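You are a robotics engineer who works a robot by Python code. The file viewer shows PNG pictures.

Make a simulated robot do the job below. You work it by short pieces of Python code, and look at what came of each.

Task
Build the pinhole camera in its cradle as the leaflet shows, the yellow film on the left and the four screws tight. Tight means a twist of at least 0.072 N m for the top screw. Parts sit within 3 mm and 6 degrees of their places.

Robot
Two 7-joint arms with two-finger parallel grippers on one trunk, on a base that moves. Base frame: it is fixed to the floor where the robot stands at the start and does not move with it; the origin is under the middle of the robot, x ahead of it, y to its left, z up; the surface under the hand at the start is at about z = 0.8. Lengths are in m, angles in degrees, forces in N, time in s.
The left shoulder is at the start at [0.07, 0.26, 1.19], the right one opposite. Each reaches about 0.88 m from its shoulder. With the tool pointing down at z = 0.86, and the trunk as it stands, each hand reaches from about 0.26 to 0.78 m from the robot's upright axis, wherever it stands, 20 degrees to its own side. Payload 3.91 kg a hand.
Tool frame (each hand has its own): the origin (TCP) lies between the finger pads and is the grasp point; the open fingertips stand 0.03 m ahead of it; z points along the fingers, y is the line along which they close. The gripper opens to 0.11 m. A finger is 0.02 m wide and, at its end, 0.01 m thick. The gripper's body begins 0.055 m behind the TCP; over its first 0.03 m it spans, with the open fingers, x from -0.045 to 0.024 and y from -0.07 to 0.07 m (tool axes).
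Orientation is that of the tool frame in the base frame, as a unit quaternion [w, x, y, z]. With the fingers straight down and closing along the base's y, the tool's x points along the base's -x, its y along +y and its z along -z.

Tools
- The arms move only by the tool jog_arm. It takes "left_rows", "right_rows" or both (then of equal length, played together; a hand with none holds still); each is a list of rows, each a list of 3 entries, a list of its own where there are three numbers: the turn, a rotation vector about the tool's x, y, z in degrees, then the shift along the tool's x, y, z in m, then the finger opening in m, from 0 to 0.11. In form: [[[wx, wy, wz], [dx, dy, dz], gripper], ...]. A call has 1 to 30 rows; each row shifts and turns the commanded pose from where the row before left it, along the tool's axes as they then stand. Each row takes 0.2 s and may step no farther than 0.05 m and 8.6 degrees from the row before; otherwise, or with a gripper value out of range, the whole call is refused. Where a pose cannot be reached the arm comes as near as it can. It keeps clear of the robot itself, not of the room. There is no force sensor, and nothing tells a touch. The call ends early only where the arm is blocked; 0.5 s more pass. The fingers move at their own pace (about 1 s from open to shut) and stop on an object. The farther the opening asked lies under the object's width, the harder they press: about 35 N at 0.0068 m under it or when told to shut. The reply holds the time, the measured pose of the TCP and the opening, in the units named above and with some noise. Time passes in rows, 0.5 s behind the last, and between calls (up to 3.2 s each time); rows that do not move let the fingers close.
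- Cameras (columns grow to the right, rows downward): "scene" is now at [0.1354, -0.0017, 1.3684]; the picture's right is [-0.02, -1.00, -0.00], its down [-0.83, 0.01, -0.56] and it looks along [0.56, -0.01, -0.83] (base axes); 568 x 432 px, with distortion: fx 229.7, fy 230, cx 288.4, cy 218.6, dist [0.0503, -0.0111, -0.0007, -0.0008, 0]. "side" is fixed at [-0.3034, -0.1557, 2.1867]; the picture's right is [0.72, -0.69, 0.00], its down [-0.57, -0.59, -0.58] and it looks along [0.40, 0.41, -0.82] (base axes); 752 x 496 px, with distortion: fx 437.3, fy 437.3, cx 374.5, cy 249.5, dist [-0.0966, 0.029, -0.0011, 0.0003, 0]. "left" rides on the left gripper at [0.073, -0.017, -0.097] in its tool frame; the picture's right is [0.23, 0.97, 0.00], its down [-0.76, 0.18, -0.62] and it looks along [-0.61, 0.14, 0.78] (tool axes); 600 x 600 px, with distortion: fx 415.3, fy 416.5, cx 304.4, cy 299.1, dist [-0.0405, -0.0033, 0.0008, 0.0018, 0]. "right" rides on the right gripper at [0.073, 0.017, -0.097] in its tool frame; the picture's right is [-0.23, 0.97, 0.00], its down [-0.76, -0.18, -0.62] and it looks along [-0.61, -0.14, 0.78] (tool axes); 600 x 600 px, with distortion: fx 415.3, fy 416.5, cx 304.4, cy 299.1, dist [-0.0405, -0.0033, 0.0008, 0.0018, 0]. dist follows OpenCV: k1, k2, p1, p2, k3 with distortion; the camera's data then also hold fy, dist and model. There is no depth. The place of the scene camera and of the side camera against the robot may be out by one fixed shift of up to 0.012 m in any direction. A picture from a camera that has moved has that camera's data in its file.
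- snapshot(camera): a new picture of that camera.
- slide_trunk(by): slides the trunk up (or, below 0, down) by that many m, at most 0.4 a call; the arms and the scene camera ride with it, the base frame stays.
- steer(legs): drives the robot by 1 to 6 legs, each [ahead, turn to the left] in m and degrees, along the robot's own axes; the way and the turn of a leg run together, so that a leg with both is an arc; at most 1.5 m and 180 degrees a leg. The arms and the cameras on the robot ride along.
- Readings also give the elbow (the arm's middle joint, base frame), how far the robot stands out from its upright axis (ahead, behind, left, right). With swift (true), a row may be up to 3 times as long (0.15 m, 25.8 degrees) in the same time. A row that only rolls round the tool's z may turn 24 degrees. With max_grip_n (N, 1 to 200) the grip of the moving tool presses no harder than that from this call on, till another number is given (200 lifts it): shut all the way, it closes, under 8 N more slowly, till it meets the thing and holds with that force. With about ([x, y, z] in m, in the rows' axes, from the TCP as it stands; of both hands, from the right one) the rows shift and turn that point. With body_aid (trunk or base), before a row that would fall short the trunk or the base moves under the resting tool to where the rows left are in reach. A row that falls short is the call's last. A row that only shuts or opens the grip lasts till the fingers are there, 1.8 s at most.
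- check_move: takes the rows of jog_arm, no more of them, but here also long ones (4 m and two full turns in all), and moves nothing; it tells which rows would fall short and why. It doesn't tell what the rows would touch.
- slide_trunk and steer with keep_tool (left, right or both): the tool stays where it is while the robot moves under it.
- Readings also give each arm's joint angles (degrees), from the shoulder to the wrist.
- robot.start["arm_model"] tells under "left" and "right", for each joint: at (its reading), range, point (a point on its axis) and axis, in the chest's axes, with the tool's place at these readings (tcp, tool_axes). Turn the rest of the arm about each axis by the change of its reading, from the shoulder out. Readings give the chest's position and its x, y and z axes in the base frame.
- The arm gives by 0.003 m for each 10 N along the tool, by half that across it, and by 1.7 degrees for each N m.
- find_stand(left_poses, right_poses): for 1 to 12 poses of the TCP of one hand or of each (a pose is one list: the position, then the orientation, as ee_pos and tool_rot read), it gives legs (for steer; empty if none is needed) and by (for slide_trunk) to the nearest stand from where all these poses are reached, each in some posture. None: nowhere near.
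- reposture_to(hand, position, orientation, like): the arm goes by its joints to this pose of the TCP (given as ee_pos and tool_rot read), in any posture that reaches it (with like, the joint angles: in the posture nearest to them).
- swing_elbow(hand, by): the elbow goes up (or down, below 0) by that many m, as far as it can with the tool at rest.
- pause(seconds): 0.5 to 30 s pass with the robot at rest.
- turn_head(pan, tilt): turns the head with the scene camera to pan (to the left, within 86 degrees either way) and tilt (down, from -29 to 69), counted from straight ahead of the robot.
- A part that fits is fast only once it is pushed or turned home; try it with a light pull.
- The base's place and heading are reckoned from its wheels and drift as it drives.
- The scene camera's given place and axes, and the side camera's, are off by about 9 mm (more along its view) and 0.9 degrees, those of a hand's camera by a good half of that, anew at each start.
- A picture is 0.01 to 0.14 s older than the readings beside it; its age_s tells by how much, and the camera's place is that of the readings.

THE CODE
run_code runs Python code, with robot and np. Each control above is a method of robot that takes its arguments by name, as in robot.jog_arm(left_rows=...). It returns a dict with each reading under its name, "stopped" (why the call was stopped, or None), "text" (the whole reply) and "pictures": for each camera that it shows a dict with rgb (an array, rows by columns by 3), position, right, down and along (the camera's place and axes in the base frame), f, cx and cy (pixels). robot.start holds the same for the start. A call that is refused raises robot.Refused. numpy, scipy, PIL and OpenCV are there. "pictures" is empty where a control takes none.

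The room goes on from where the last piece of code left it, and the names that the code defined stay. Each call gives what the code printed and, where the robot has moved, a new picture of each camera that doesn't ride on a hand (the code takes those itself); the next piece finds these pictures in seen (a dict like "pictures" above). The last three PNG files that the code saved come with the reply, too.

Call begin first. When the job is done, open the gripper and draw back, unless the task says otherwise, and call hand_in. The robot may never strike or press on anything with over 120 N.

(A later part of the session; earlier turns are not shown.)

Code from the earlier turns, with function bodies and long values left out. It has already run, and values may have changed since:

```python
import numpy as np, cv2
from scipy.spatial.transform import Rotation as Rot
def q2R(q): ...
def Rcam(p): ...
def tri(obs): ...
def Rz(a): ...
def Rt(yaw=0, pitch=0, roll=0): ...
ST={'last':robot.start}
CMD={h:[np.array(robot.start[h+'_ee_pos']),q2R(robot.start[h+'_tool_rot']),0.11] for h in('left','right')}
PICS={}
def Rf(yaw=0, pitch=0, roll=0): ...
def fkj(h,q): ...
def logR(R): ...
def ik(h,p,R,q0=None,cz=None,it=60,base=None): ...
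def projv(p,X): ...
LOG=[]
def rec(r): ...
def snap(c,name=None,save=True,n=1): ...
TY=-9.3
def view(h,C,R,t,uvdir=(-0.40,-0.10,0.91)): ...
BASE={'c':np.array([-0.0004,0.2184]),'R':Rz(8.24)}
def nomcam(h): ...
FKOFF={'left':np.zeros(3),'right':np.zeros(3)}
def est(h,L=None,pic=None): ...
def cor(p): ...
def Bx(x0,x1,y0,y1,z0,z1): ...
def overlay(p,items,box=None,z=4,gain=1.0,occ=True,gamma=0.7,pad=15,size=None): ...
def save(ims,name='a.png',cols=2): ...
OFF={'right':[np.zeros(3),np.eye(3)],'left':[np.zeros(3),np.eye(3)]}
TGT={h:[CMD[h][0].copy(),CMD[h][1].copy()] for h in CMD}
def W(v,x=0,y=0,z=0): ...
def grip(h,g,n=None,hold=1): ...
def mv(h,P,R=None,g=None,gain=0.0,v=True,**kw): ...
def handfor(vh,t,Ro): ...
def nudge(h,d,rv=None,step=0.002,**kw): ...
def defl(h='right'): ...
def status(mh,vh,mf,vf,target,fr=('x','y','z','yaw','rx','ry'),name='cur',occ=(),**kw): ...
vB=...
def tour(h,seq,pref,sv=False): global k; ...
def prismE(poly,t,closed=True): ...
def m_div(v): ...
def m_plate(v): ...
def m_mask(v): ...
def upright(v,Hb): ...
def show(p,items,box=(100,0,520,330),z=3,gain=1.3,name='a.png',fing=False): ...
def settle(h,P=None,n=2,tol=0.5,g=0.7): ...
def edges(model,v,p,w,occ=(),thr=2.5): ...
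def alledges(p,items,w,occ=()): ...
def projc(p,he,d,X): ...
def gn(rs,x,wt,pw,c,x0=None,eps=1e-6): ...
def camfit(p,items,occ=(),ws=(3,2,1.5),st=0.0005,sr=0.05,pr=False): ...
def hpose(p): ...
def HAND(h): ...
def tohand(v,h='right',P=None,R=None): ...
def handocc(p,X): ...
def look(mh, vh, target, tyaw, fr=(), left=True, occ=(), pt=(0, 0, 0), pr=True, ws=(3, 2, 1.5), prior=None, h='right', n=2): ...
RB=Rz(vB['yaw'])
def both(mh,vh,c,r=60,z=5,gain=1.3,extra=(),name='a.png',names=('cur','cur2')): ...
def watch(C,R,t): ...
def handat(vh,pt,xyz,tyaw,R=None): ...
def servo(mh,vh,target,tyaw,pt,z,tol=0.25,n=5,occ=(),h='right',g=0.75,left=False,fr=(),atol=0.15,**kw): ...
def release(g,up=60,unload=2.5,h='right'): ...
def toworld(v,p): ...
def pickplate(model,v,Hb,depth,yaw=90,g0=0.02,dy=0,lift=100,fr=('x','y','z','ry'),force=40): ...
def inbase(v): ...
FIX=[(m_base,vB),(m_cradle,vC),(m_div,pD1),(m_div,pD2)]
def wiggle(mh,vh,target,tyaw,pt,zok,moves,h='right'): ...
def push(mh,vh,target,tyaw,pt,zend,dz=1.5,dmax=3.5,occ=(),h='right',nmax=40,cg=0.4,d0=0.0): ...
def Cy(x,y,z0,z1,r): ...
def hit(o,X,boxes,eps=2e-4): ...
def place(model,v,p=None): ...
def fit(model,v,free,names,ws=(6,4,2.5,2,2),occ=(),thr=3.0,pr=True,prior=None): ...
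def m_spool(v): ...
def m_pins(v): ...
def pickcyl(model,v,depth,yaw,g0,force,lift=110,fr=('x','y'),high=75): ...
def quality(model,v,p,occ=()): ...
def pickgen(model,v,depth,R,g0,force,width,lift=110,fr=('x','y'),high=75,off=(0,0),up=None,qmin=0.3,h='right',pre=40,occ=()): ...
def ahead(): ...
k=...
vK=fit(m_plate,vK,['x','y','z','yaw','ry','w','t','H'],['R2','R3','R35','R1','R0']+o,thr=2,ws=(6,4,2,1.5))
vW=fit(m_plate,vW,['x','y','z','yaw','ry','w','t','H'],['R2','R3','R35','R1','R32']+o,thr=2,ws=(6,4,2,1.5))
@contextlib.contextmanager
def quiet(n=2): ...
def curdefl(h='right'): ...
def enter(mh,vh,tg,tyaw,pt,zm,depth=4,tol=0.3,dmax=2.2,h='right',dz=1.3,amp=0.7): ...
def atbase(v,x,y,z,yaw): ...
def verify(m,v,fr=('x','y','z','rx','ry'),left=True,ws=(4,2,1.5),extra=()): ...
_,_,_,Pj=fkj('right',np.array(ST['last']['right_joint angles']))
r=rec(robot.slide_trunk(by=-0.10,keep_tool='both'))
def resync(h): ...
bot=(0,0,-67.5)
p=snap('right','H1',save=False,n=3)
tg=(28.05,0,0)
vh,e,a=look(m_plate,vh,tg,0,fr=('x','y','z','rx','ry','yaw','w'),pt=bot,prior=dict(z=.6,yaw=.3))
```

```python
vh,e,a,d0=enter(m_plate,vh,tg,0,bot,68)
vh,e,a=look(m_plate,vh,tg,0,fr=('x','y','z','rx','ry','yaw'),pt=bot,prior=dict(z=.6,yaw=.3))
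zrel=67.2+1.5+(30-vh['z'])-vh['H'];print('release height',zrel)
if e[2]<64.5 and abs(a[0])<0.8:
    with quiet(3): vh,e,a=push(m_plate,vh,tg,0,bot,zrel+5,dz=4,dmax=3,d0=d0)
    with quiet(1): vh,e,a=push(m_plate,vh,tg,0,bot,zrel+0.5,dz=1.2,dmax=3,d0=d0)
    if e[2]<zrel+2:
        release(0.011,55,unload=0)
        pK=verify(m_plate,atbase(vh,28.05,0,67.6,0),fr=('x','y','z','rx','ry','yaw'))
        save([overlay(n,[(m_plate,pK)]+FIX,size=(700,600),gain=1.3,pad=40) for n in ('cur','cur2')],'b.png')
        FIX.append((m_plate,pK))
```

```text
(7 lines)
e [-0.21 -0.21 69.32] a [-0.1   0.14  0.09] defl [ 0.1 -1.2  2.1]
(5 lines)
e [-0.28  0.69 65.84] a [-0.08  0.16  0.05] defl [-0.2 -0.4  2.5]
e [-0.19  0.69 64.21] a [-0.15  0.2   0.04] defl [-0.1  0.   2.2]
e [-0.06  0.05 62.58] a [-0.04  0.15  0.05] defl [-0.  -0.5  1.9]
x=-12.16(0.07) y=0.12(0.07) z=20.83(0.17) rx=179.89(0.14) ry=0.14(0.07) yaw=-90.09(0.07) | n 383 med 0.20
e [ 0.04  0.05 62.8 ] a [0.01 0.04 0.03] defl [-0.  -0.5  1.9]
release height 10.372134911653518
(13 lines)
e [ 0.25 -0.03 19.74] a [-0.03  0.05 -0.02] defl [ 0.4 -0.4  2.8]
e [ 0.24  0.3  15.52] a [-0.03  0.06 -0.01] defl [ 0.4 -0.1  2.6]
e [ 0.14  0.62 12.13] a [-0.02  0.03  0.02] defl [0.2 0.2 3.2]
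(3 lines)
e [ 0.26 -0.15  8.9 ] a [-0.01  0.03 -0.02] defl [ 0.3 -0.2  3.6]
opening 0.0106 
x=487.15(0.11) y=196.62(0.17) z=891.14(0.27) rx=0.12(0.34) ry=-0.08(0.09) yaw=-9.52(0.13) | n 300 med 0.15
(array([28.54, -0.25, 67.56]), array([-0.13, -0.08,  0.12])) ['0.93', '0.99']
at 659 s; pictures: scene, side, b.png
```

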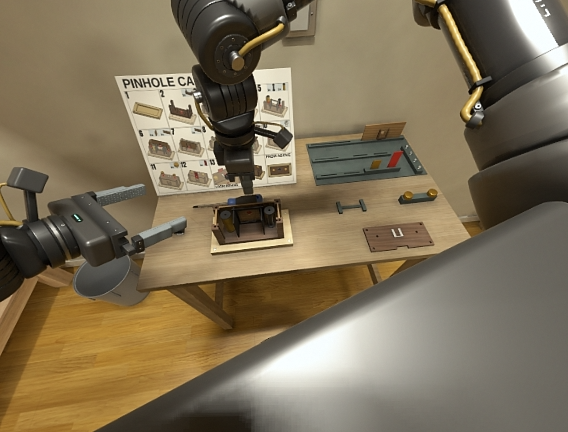

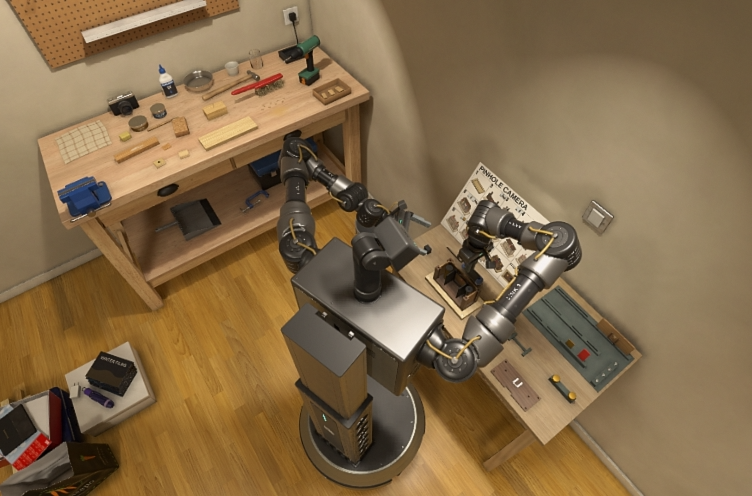

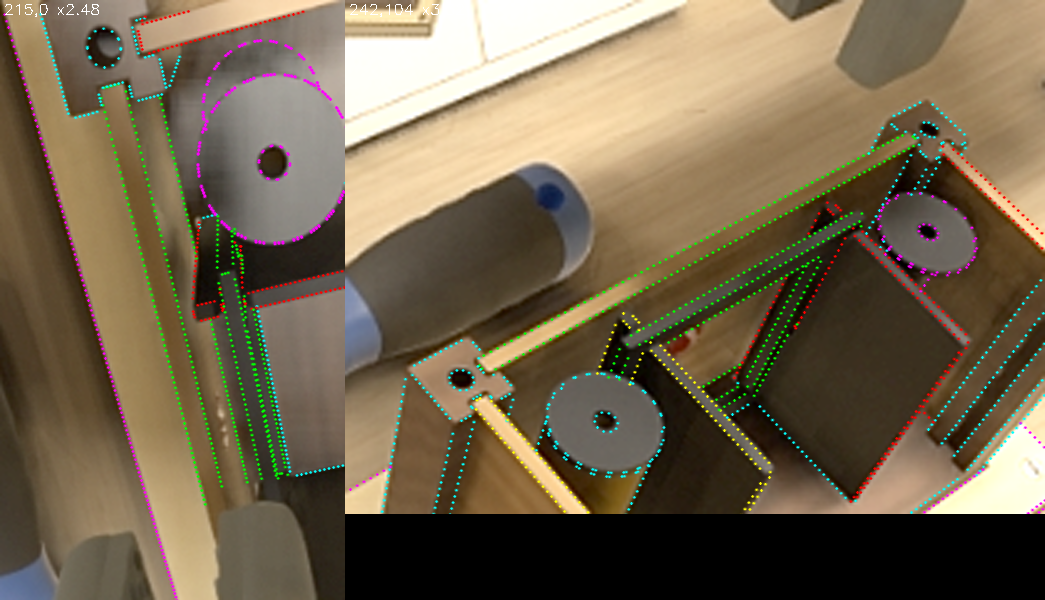

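```python
B0=dict(c=BASE['c'].copy(),R=BASE['R'].copy(),ot=np.zeros(3),oR=np.eye(3));CURB=[B0]
def rec(r):
    ST['last']=r; LOG.append({k:v for k,v in r.items() if k not in('pictures','text')});LOG[-1]['B']=CURB[0]; return r
def fkw(h,L):
    p,R,_,_=fkj(h,np.array(L[h+'_joint angles']));u,s,vt=np.linalg.svd(R);R=u@vt;B=L.get('B',B0)
    return np.r_[B['c'],L['chest position'][2]]+B['R']@p,B['R']@R
def est(h,L=None,pic=None):
    L=L or LOG[-1];B=L.get('B',B0); pf,Rk=fkw(h,L); pf=pf+FKOFF[h]
    ps=[pf,np.array(L[h+'_ee_pos'])];ws=[np.array([4,4,1.]),np.ones(3)];Rs=[Rk,q2R(L[h+'_tool_rot'])]
    if pic is not None:
        t,Rn=nomcam(h);Rr=Rcam(pic)@Rn.T;Rs.append(Rr);ps.append(np.array(pic['position'])-Rk@t);ws.append(np.ones(3))
    ws=np.array(ws);return B['oR']@((np.array(ps)*ws).sum(0)/ws.sum(0))+B['ot'],B['oR']@Rot.from_matrix(Rs).mean().as_matrix()
def drive(legs):
    old=CURB[0];r=robot.steer(legs=legs);print(r['stopped'],r['robot x, y, heading'],r['chest position'],r['chest axes'][0])
    if 'bump' in r['text']: print(r['text'])
    ax=np.array(r['chest axes'][0]);yaw=np.degrees(np.arctan2(ax[1],ax[0]))
    c=np.array(r['robot x, y, heading'][:2])+Rz(yaw-8.24)[:2,:2]@np.array([-0.0005,0.0013])
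    CURB[0]=dict(c=c,R=Rz(yaw),ot=old['ot'].copy(),oR=old['oR'].copy());BASE['c'],BASE['R']=c,Rz(yaw);rec(r);resync('left');resync('right')
def register(ps,items,occ=(),ws=(14,8,4,2,1.5)):
    # planar correction of the odometry from pictures of known things
    B=CURB[0];piv=W(vB)
    for w in ws:
        for p in ps: p.pop('tp',None);p.pop('d',None)
        D=[alledges(p,items,w,occ) for p in ps];pcs=[cor(p) for p in ps]
        def rs(x):
            return np.concatenate([((projv(pc,(d[0]-piv)@Rz(x[2]).T+piv+[x[0]/1000,x[1]/1000,0])-d[1])*d[2]).sum(1) for pc,d in zip(pcs,D)])
        x,sd_,md=gn(rs,np.zeros(3),np.concatenate([d[3] for d in D]),np.array([.1,.1,1]),max(.4,w/5),eps=1e-3)
        Ri=Rz(-x[2]);ti=piv-Ri@(piv+[x[0]/1000,x[1]/1000,0]);B['ot']=Ri@B['ot']+ti;B['oR']=Ri@B['oR']
    for p in ps: p.pop('tp',None)
    print('odo',np.round((B['oR']@piv+B['ot']-piv)*1000,2),round(np.degrees(logR(B['oR']))[2],3),'med %.2f'%md);resync('left');resync('right')
nudge('right',[0,0,40],step=0.02)
mv('right',[0.43,0.10,1.0],Rt(100),0.11,hold=2,v=False)
mv('left',[0.40,0.40,1.03],Rf(-70,55),v=False)
drive([[0.08,0]])
o=tour('right',[(W(vB,0,-30,40),Rt(90),0.24),(W(vB,0,-10,40),Rt(150),0.24)],'R')
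register([PICS[n] for n in o],FIX)
save([overlay(n,FIX,(0,0,600,380),1.3) for n in o])
```

```text
None [0.0803, 0.2241, 8.2] [0.0734, 0.2304, 1.1813] [0.99, 0.1412, 0.0017]
['R66', 'R67']
odo [-1.3   2.67  0.  ] 0.095 med 0.40
at 667 s; pictures: scene, side, a.png
```

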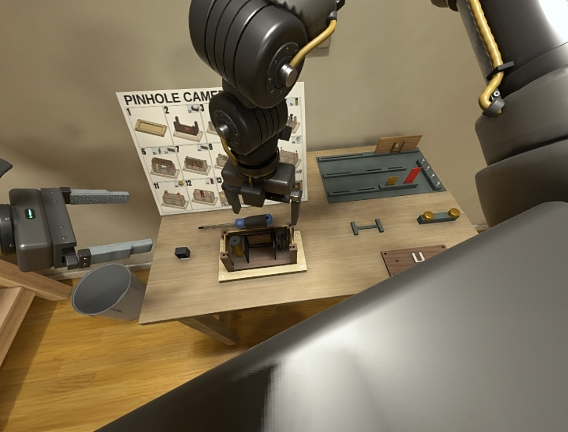

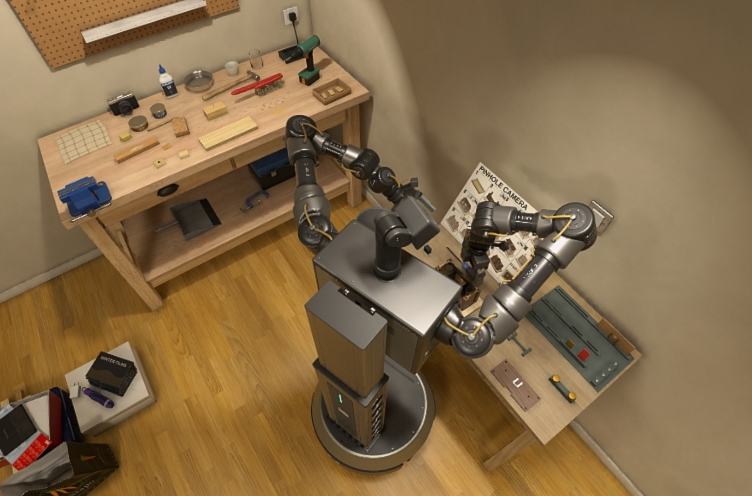

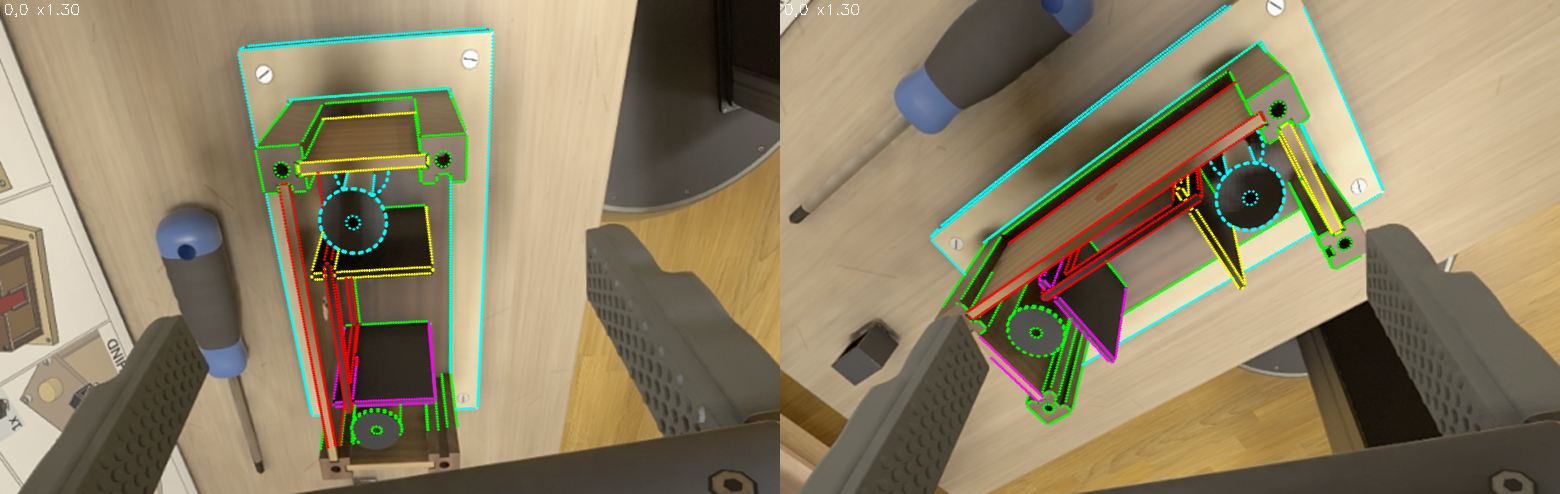

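```python
def refitB():
    B=CURB[0];Ls=[L for L in LOG if L.get('B') is B]
    B['R']=Rz(np.mean([np.degrees(np.arctan2(L['chest axes'][0][1],L['chest axes'][0][0])) for L in Ls[1:] or Ls]))
    cs=[L['chest position'][:2] for L in Ls]
    for h in('left','right'):
        cs+=[(np.array(L[h+'_ee_pos'])-B['R']@fkj(h,np.array(L[h+'_joint angles']))[0]-FKOFF[h])[:2] for L in Ls]
    cs=np.unique(np.round(np.array(cs),4),axis=0);B['c']=cs.mean(0);BASE['c'],BASE['R']=B['c'],B['R'];print('chest',B['c'],cs.std(0),np.degrees(logR(B['R']))[2],[L['chest axes'][2] for L in Ls[-2:]])
refitB();register([PICS[n] for n in o],FIX)
mv('right',[0.52,-0.1,1.02],Rt(120),v=False)
C=(0.703,-0.316,0.85)
o2=[]
for P,R in((W(vW,-75,0,75),Rf(TY,40)),(W(vW,-60,-20,80),Rt(80.5))):
    mv('right',P,R,hold=1,gain=.4);o2.append('R%d'%k);snap('right',o2[-1],save=False,n=2);k+=1
vW.update(x=702.6,y=-315.9,z=869.8,ry=0,w=139,t=4,H=59.3)
vW=fit(m_plate,vW,['x','y','z','yaw','ry'],o2,thr=2,ws=(5,3,2,1.5));print(inbase(vW))
save([overlay(n,[(m_plate,vW)],size=(780,500),gain=1.2) for n in o2])
```

```text
chest [0.0756 0.2297] [0.0009 0.0004] 8.117138041782315 [[0.0, 0.0005, 1.0], [0.0, 0.0002, 1.0]]
odo [ 1.54 -0.22  0.  ] 0.095 med 0.40
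right tgt [ 633.8 -304.4  944. ] err [ 0.5  3.9 -3.6] [ 0.09  0.32 -0.02] open 0.1102
right tgt [ 645.5 -326.6  948.5] err [-0.6  0.  -0.3] [-0.04  0.21  0.06] open 0.1102
x=702.58(0.13) y=-315.59(0.08) z=868.82(0.31) yaw=-9.36(0.04) ry=0.27(0.08) | n 712 med 0.29
(array([ 324.63, -470.46,   45.24]), array([0.03, 0.27, 0.  ]))
at 675 s; pictures: scene, side, a.png
```

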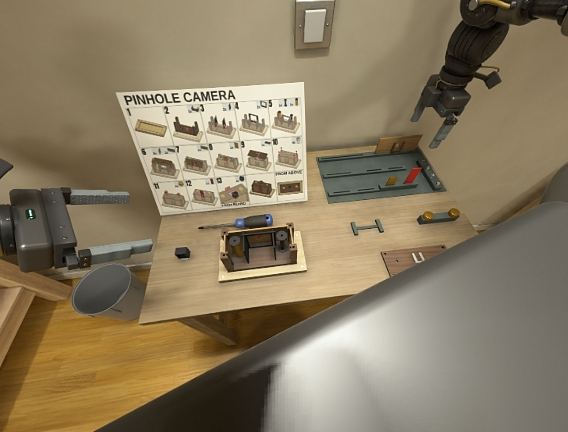

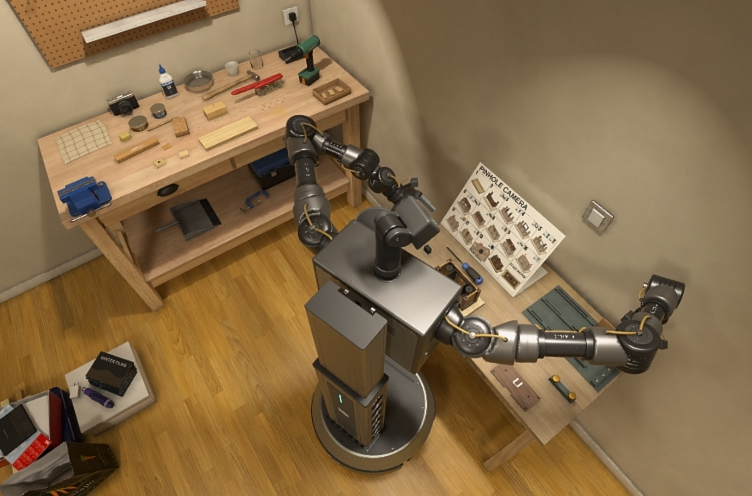

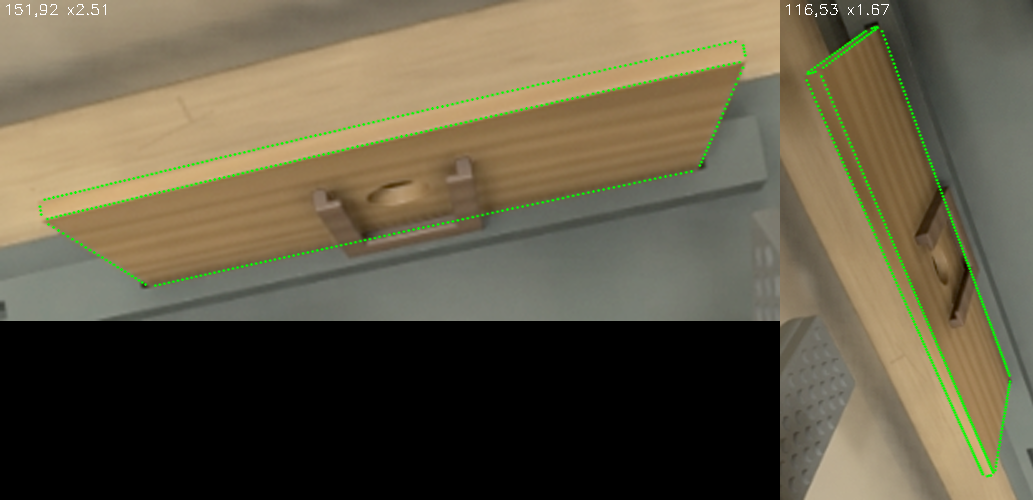

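```python
vW.update(ry=0,z=869.6)
grip('right',0.016)
mv('right',W(vW,-20,-12,65),Rt(vW['yaw']+90),step=0.015,gain=.3)
vh=pickgen(m_plate,vW,12,Rt(vW['yaw']+90),0.016,40,0.004,lift=22,fr=('x','y','z'),off=(0,-12),high=55)
nudge('right',RB@[-60,0,70],step=0.015)
vh.update(H=67.5,yaw=-90,y=0.05,w=139.1);bot=(0,0,-67.5)
p=snap('right','H1',save=False,n=3);vh=fit(m_plate,vh,['x','y','rx','ry','yaw'],[p],thr=2,ws=(4,2,1.5),prior=dict(yaw=.3))
mv('right',[0.58,0.0,1.03],step=0.03)
drive([[-0.08,0]])
r=rec(robot.slide_trunk(by=0.09,keep_tool='both'));resync('left');resync('right')
mv('right',*handat(vh,bot,(-28,-40,115),0),step=0.02,hold=1);p1=snap('right','cur',save=False,n=2)
mv('left',view('left',W(vB,0,20,50),Rf(-75,60),0.33),Rf(-75,60),hold=1);p2=snap('left','cur2',save=False,n=2)
refitB();register([p1,p2],FIX,[(m_plate,vh)])
save([overlay(n,[(m_plate,vh)]+FIX,(0,0,600,380),1.3) for n in ('cur','cur2')])
```

```text
opening 0.016 
right tgt [ 680.9 -324.2  934.6] err [0.4 0.5 0.1] [-0.05  0.   -0.05] open 0.016
x=703.29(0.06) y=-314.66(0.09) z=869.70(0.29) | n 226 med 0.21
quality 0.78
settled [-0.2 -0.3 -0.6]
opening 0.0025 
[-1.1 -0.9 -0.1] {'x': -11.68, 'y': -0.26, 'z': 17.85, 'yaw': -90.05, 'rx': 179.92, 'ry': -0.16}
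[ 0.2 -0.7 -0.2]
x=-11.44(0.11) y=-0.20(0.12) rx=179.93(0.17) ry=-0.14(0.07) yaw=-90.03(0.14) | n 178 med 0.32
right tgt [ 580.    0. 1030.] err [ 0.7 -0.7 -0.6] [ 0.06  0.24 -0.04] open 0.0025
None [-0.007, 0.2189, 8.2] [-0.0066, 0.2176, 1.1809] [0.9899, 0.1417, 0.002]
right tgt [ 422.8  155.4 1023.9] err [-0.3  0.2  0.2] [0.29 0.23 0.  ] open 0.0025
left tgt [ 439.7  367.4 1027.4] err [ 0.3 -0.6  1.8] [0.27 0.   0.13] open 0.1099
chest [-0.0042  0.2177] [0.0013 0.0007] 8.148198781881819 [[0.0001, 0.0, 1.0], [-0.0006, 0.0004, 1.0]]
odo [ 0.22 -0.13  0.  ] 0.087 med 0.34
at 698 s; pictures: scene, side, a.png
```

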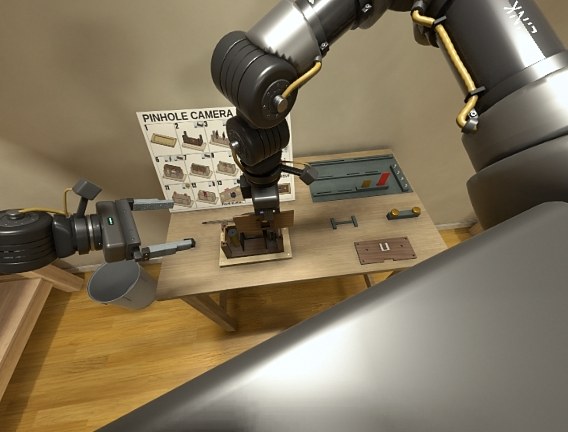

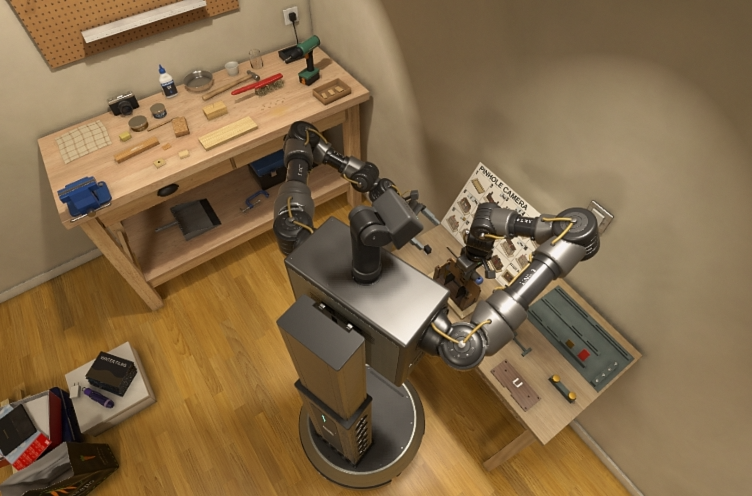

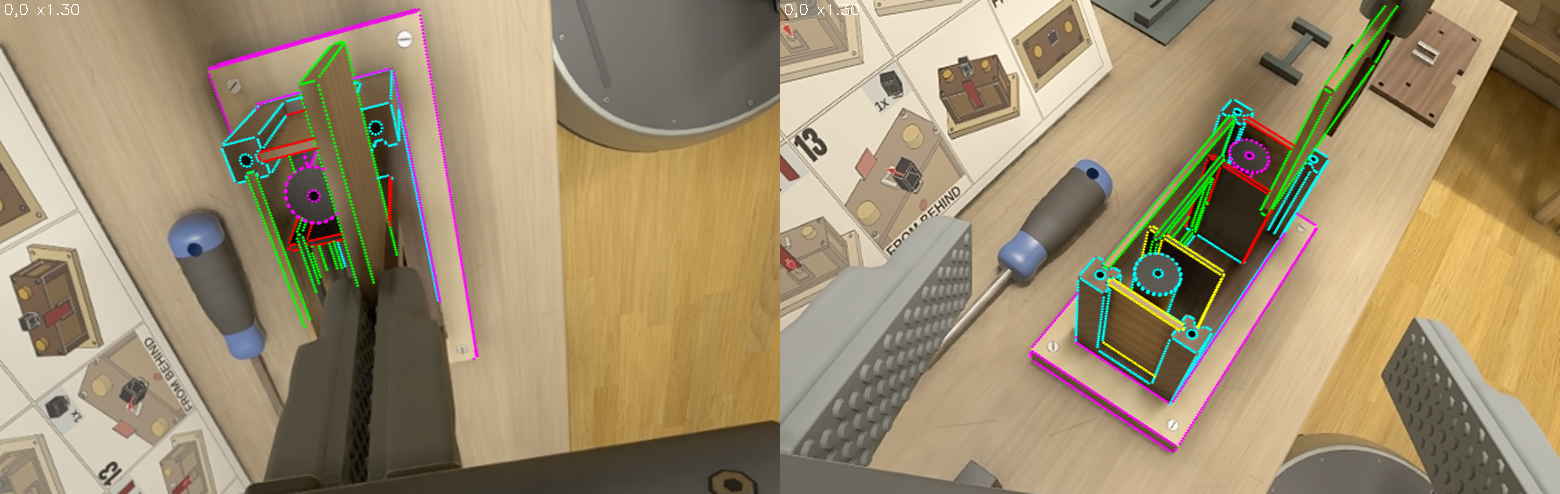

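```python
def refitB():
    B=CURB[0];Ls=[L for L in LOG if L.get('B') is B][1:]
    B['R']=Rz(np.mean([np.degrees(np.arctan2(L['chest axes'][0][1],L['chest axes'][0][0])) for L in Ls]))
    cs=[L['chest position'][:2] for L in Ls]
    for h in('left','right'):
        cs+=[(np.array(L[h+'_ee_pos'])-B['R']@fkj(h,np.array(L[h+'_joint angles']))[0]-FKOFF[h])[:2] for L in Ls]
    cs=np.unique(np.round(np.array(cs),4),axis=0);B['c']=cs.mean(0);BASE['c'],BASE['R']=B['c'],B['R'];print('chest',B['c'],cs.std(0),np.degrees(logR(B['R']))[2])
Cw=W(vB,0,30,160);Rl=Rf(-95,82)
mv('right',*handat(vh,(0,0,-34),(0,-40,165),0),step=0.02,v=False)
print(RB.T@(view('left',Cw,Rl,0.2)-W(vB)))
watch(Cw,Rl,0.2)
oW=[]
for ty in(90,65,115):
    mv('right',*handat(vh,(0,0,-34),(0,30,160),ty),step=0.02,hold=1,v=False);oW.append('W%d'%ty);snap('left',oW[-1],save=False,n=2)
mv('right',*handat(vh,(0,0,-34),(0,-40,165),90),step=0.02,v=False)
mv('right',*handat(vh,(0,0,-34),(0,-40,165),0),step=0.02,v=False)
for ty in(-60,-75):
    mv('right',*handat(vh,(0,0,-34),(0,0,165),ty),step=0.02,v=False)
    mv('right',*handat(vh,(0,0,-34),(0,22,160),ty),step=0.02,hold=1,v=False);oW.append('W%d'%ty);snap('left',oW[-1],save=False,n=2)
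mv('right',*handat(vh,(0,0,-34),(0,-40,165),-60),step=0.02,v=False)
vh=fit(m_plate,vh,['x','y','z','rx','ry','yaw','w','H','t'],oW,thr=2,ws=(4,2,1.5))
save([overlay(n,[(m_plate,vh)],(220,50,400,230),4.3,1.1) for n in (oW[0],oW[1],oW[3],oW[4])])
```

```text
[-0.0034  0.1139  0.1795]
right hand would fall short: row 8 (row 8: joint 5, 7 at its end (1 is at the shoulder); short by 0.004 m and 5.0 degrees; another posture of the arm reaches the last pose; with body_aid the robot looks for a place from which the rows are in reach)
Traceback (most recent call last):
  File "code83", line 19, in <module>
    mv('right',*handat(vh,(0,0,-34),(0,0,165),ty),step=0.02,v=False)
    ~~^^^^^^^^^^^^^^^^^^^^^^^^^^^^^^^^^^^^^^^^^^^^^^^^^^^^^^^^^^^^^^
  File "code32", line 5, in mv
    go(h,P-OFF[h][0],OFF[h][1].T@R,g,**kw);TGT[h]=[P,R]
    ~~^^^^^^^^^^^^^^^^^^^^^^^^^^^^^^^^^^^^
  File "code20", line 8, in go
    if 'would fall short' in t: print(t); raise RuntimeError('would fall short')
                                          ^^^^^^^^^^^^^^^^^^^^^^^^^^^^^^^^^^^^^^
RuntimeError: would fall short
at 710 s; pictures: scene, side
```

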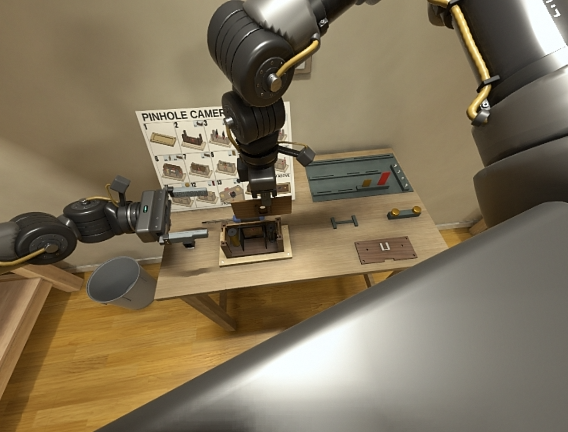

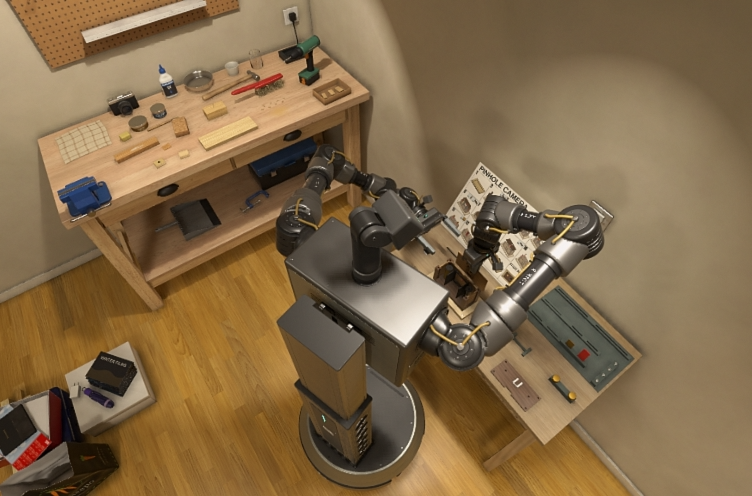

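```python
vh=fit(m_plate,vh,['x','y','z','rx','ry','yaw','w','H','t'],oW,thr=2,ws=(4,2,1.5))
save([overlay(n,[(m_plate,vh)],(235,80,385,230),5.2,1.1) for n in oW[:3]])
```

```text
x=-11.05(0.04) y=0.46(0.16) z=17.28(0.07) rx=180.01(0.04) ry=-0.14(0.21) yaw=-90.10(0.06) w=138.70(0.06) H=67.16(0.17) t=3.98(0.11) | n 1362 med 0.29
at 710 s; pictures: a.png
```

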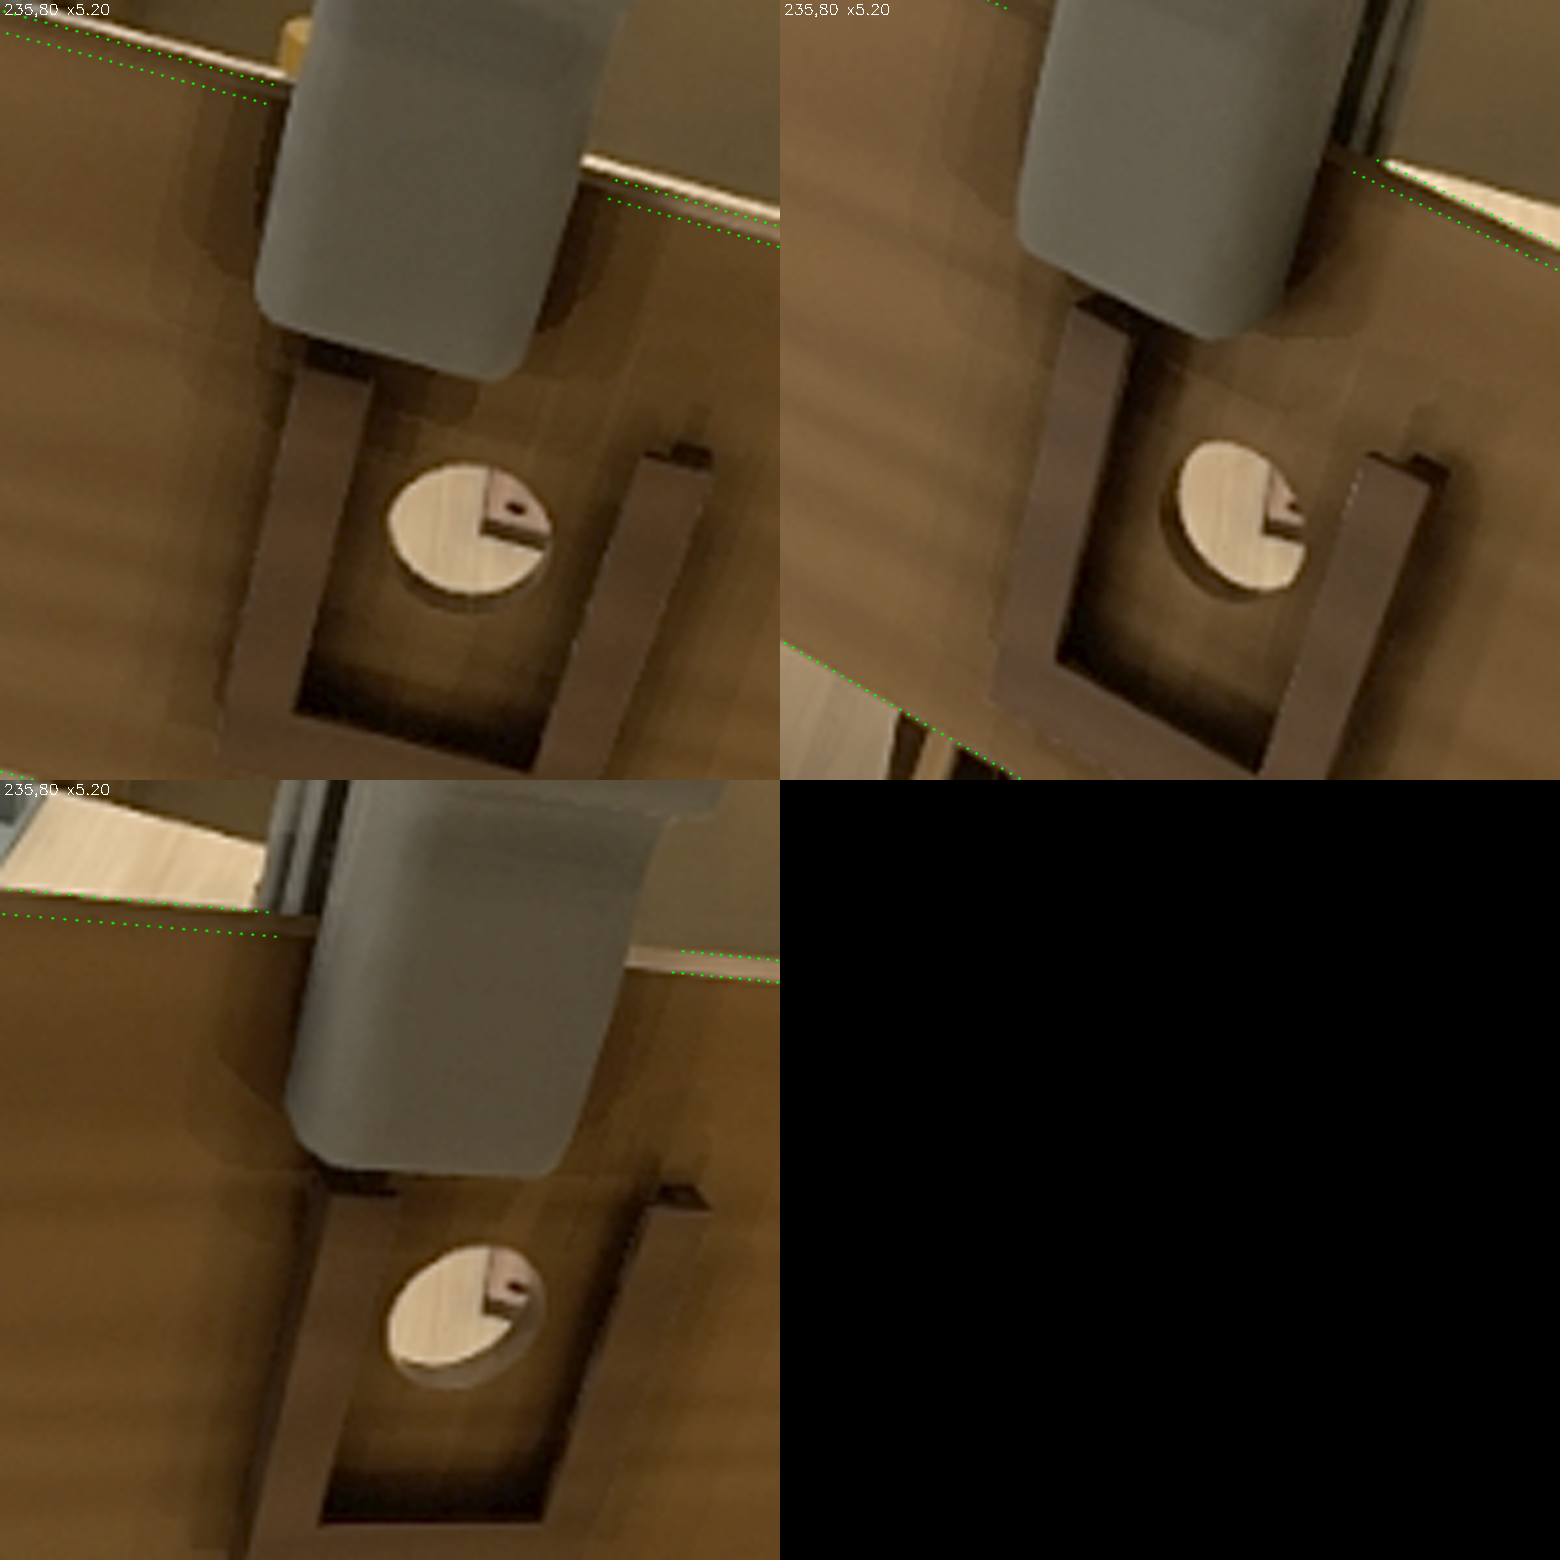

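```python
def m_front(v):
    E,B=m_plate(v);t=v['t']/2
    E+=[((s_*t,6.5*1.0*np.cos(a)*v['hr']/6.5,v['hz']+v['hr']*np.sin(a)),(s_*t,v['hr']*np.cos(a+np.pi/8),v['hz']+v['hr']*np.sin(a+np.pi/8))) for s_ in(-1,1) for a in np.arange(16)*np.pi/8]
    for s_,k_ in((1,'i'),(-1,'o')):
        so,ro,ri,zt,zs,zb=[v[k_+n] for n in('so','ro','ri','zt','zs','zb')];x=s_*(t+so);x0=s_*t
        poly=[(ro,zb),(ro,zt),(ri,zt),(ri,zs),(-ri,zs),(-ri,zt),(-ro,zt),(-ro,zb)]
        E+=[((x,*poly[i]),(x,*poly[(i+1)%8])) for i in range(8)]+[((x0,sy*ro,zb),(x0,sy*ro,zt)) for sy in(-1,1)]+[((x0,-ri,zs),(x0,ri,zs))]
        B+=[Bx(x0,x,-ro,ro,zb,zs)]+[Bx(x-s_*1.2,x,sy*ri,sy*ro,zb,zt) for sy in(-1,1)]+[Bx(x0,x,sy*(ro-2.5),sy*ro,zb,zt) for sy in(-1,1)]
    return E,B
def local(v,obs):
    O=[]
    for n,uv in obs:
        p=PICS[n];_,_,t,R=place(m_plate,v,p);q=dict(cor(p));Rc=R.T@Rcam(q);q['position']=R.T@(q['position']-t);q['right'],q['down'],q['along']=Rc.T;O.append((q,uv))
    X,r=tri(O);return np.round(X*1000,1),np.round(np.abs(r).max(),1)
def U(u,w,x0=235,y0=80,z=5.2): return (x0+(u+.5)/z-.5,y0+(w+.5)/z-.5)
for a,b,c in(((372,381),(1130,340),(398,1194)),((645,457),(1368,458),(650,1211)),((713,472),(1430,484),(712,1212)),((296,712),(1056,660),(320,1524)),((470,538),(1235,522),(466,1316))):
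    print(local(vh,[('W90',U(*a)),('W65',U(b[0]-780,b[1])),('W115',U(c[0],c[1]-780))]))
vh.update(t=4,H=67.4,w=139,hr=6.3,hz=-33.5,iso=4.5,iro=16,iri=10.6,izt=-22,izs=-53,izb=-59,oso=4.5,oro=16,ori=10.6,ozt=-22,ozs=-53,ozb=-59)
vh=fit(m_front,vh,['hr','hz','iso','iro','iri','izt','izs','izb'],oW,thr=1.5,ws=(5,3,2,1.5))
vW2=dict(vW,**{k_:vh[k_] for k_ in('hr','hz')});vW2.update({'o'+n:vh['i'+n] for n in('so','ro','ri','zt','zs','zb')});vW2.update({'i'+n:vh['i'+n] for n in('so','ro','ri','zt','zs','zb')})
vW2=fit(m_front,vW2,['x','y','z','oso','oro','ori','ozt','ozs','ozb'],o2+['R2','R35','R63'],thr=1.5,ws=(5,3,2,1.5),prior=dict(x=.3,y=.3,z=.3))
save([overlay('W65',[(m_front,vh)],(250,120,380,250),5,1.3),overlay(o2[0],[(m_front,vW2)],(260,130,360,210),8,1.2)])
```

```text
(array([  5.9, -11.3, -17.7]), np.float64(1.5))
(array([  6.1,  11.1, -17.7]), np.float64(1.1))
(array([  6.4,  16.6, -17.3]), np.float64(1.1))
(array([  6.7, -10.9, -49.1]), np.float64(0.4))
(array([  1.4,  -0. , -31.1]), np.float64(0.7))
hr=5.54(0.13) hz=-33.01(0.17) iso=4.46(0.09) iro=16.84(0.05) iri=10.98(0.06) izt=-22.07(0.28) izs=-52.80(0.11) izb=-59.15(0.16) | n 1872 med 0.38
x=702.21(0.05) y=-315.50(0.04) z=870.06(0.09) oso=3.94(0.09) oro=16.96(0.06) ori=11.11(0.08) ozt=-19.10(0.39) ozs=-52.56(0.18) ozb=-58.51(0.24) | n 2004 med 0.36
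at 710 s; pictures: a.png
```

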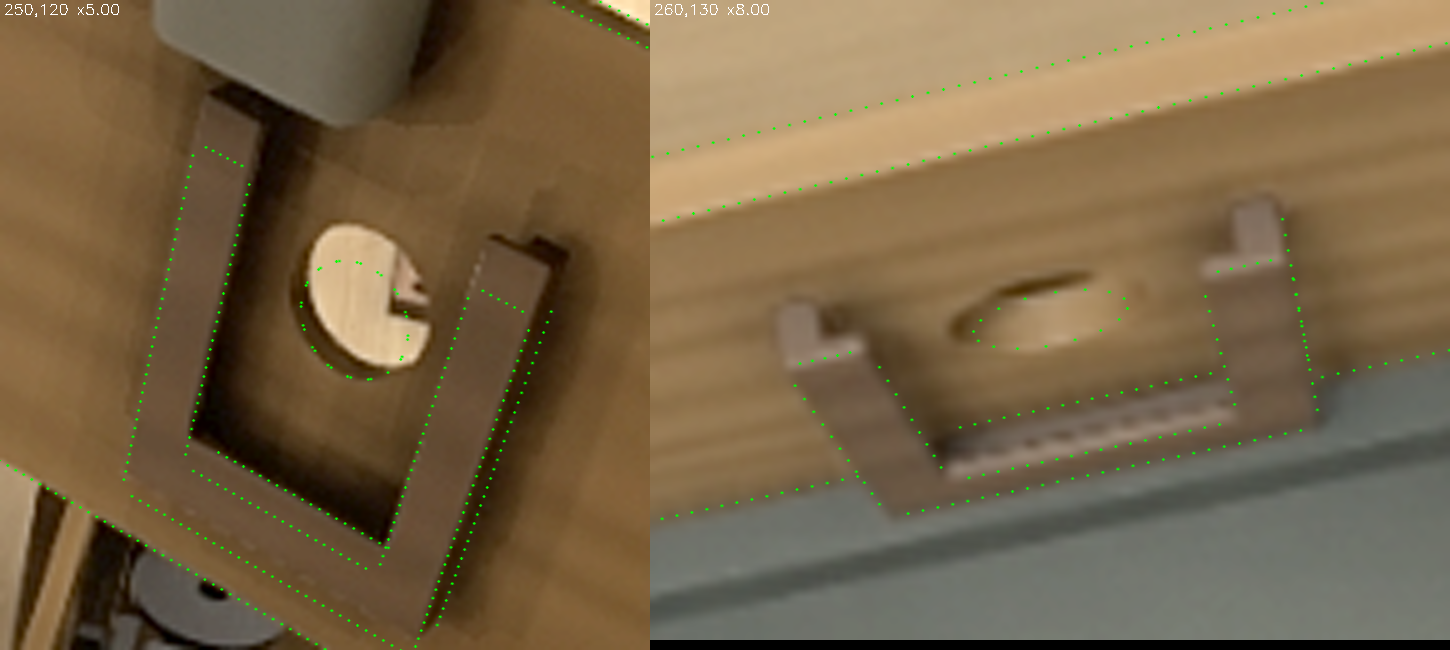

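```python
vh.update(hr=7,hz=-31,iso=4.3,izt=-17.6,izs=-49.2,izb=-55.5)
vh=fit(m_front,vh,['hr','hz','iso','iro','iri','izt','izs','izb'],oW,thr=1.5,ws=(3,2,1.5))
vW2.update(hr=vh['hr'],hz=vh['hz'],oso=4.3,ozt=-17.6,ozs=-49.2,ozb=-55.5)
vW2=fit(m_front,vW2,['x','y','z','oso','oro','ori','ozt','ozs','ozb'],o2+['R2','R35','R63'],thr=1.5,ws=(3,2,1.5),prior=dict(x=.3,y=.3,z=.3))
def rectify(p,v,plane,rng,ppm=20,m=m_plate):
    # plane: ('z',z0) ; rng=(x0,x1,y0,y1) in part frame, up=+x,left=+y, 1 mm ticks
    p=PICS[p] if isinstance(p,str) else p;_,_,t,R=place(m,v,p);x0,x1,y0,y1=rng
    B_,A_=np.meshgrid(np.arange(y1,y0,-1/ppm),np.arange(x1,x0,-1/ppm));X=t+np.stack([A_,B_,np.full_like(A_,plane)],-1).reshape(-1,3)/1000@R.T
    uv=projv(cor(p),X).reshape(A_.shape+(2,)).astype(np.float32);im=cv2.remap(p['rgb'],uv[...,0],uv[...,1],cv2.INTER_CUBIC)
    im=(255*np.clip(im/np.percentile(im,99.5),0,1)**0.8).astype(np.uint8)
    for a in range(int(np.ceil(x0)),int(x1)+1):
        for b in range(int(np.ceil(y0)),int(y1)+1):
            if a%2==0 and b%2==0 or (a%10==0 or b%10==0): cv2.circle(im,(int((y1-b)*ppm),int((x1-a)*ppm)),1 if (a%10 or b%10) else 3,(0,255,0),-1)
    return im
save([overlay('W65',[(m_front,vh)],(250,120,380,250),4,1.3),overlay(o2[0],[(m_front,vW2)],(260,130,360,210),6.5,1.2),rectify(o2[0],vW2,vW2['ozt'],(-10,2,-20,20),28)])
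```

```text
hr=7.14(0.07) hz=-31.26(0.09) iso=4.55(0.08) iro=16.87(0.04) iri=10.97(0.06) izt=-17.23(0.15) izs=-49.29(0.10) izb=-57.05(0.13) | n 1998 med 0.37
x=702.17(0.05) y=-315.50(0.04) z=870.15(0.09) oso=3.88(0.09) oro=16.97(0.06) ori=11.16(0.09) ozt=-19.04(0.37) ozs=-48.37(0.21) ozb=-58.56(0.24) | n 2031 med 0.37
at 710 s; pictures: a.png
```

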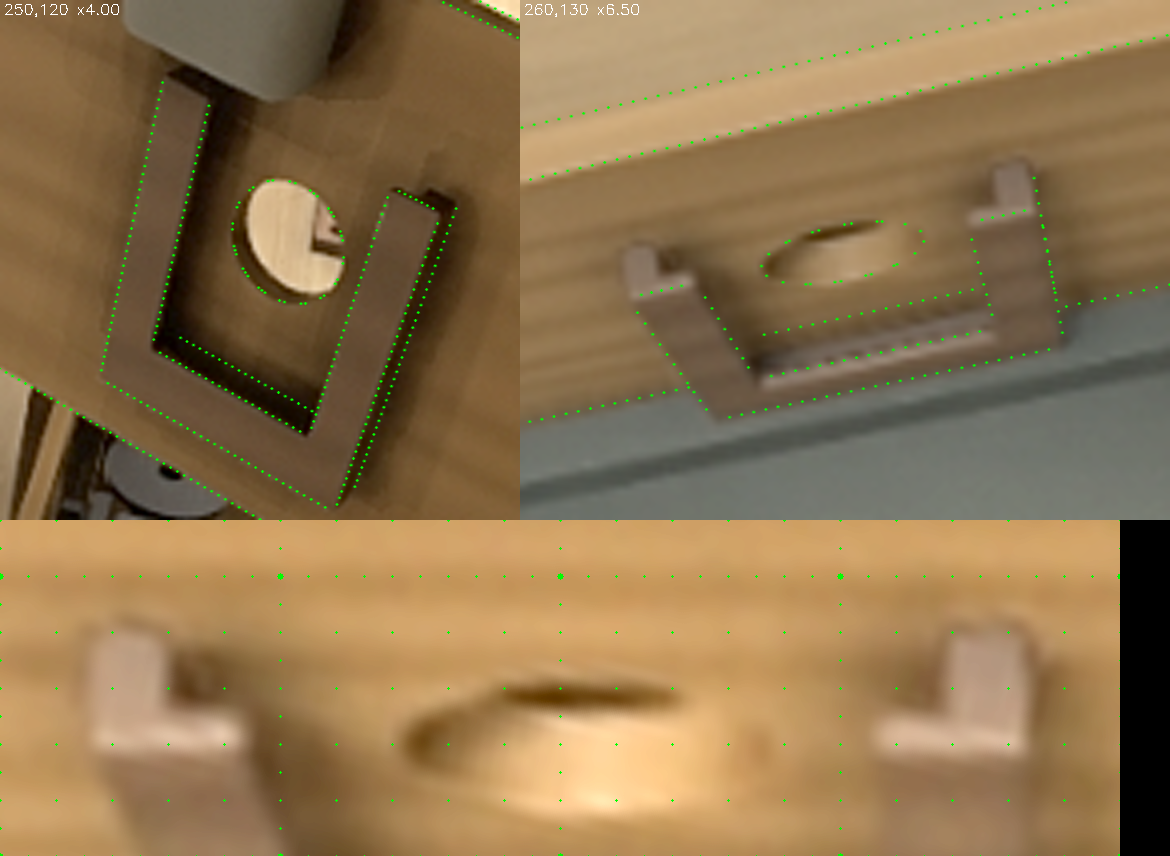

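```python
vh.update(oso=4.4,oro=16.9,ori=11.05,ozt=-17.3,ozs=-49.3,ozb=-57,iso=4.4);bot=(0,0,-vh['H']);tg=(-28.05,0,0)
watch(W(vB,-28,45,80),Rf(-62,64),0.31);print(RB.T@(TGT['left'][0]-W(vB)))
mv('right',*handat(vh,bot,(-28,0,105),0),step=0.02,gain=.3);p1=snap('right','cur',save=False,n=2);p2=snap('left','cur2',save=False,n=2)
refitB();register([p1,p2],FIX,[(m_front,vh)],ws=(3,2,1.5))
mv('right',*handat(vh,bot,(-28,0,90),0),step=0.004,gain=.5)
mv('right',*handat(vh,bot,(-28,0,79),0),step=0.004,gain=.3)
vh,e,a=look(m_front,vh,tg,0,fr=('x','y','z','rx','ry','yaw'),pt=bot,prior=dict(z=.6,yaw=.3))
save([overlay('cur',[(m_front,vh)]+FIX,(150,0,400,250),3,1.3),overlay('cur2',[(m_front,vh)]+FIX,(200,20,480,270),3,1.3)])
```

```text
[-0.1046  0.1683  0.208 ]
right tgt [ 430.   195.1 1013.3] err [-0.4 -0.  -0.8] [-0.23 -0.05  0.08] open 0.0025
chest [-0.0032  0.2181] [0.0006 0.0007] 8.147253492355672
odo [0.02 0.02 0.  ] -0.084 med 0.37
right tgt [430.  195.1 998.3] err [1.3 0.9 0.9] [-0.21 -0.13 -0.07] open 0.0025
right tgt [430.  195.1 987.3] err [0.4 0.8 0.4] [-0.21 -0.12 -0.08] open 0.0025
x=-11.23(0.07) y=0.28(0.06) z=16.47(0.18) rx=180.07(0.12) ry=-0.06(0.06) yaw=-90.22(0.05) | n 490 med 0.19
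e [ 0.81  0.06 79.1 ] a [-0.15 -0.26  0.05] defl [ 0.1 -0.1 -0.7]
at 716 s; pictures: scene, side, a.png
```

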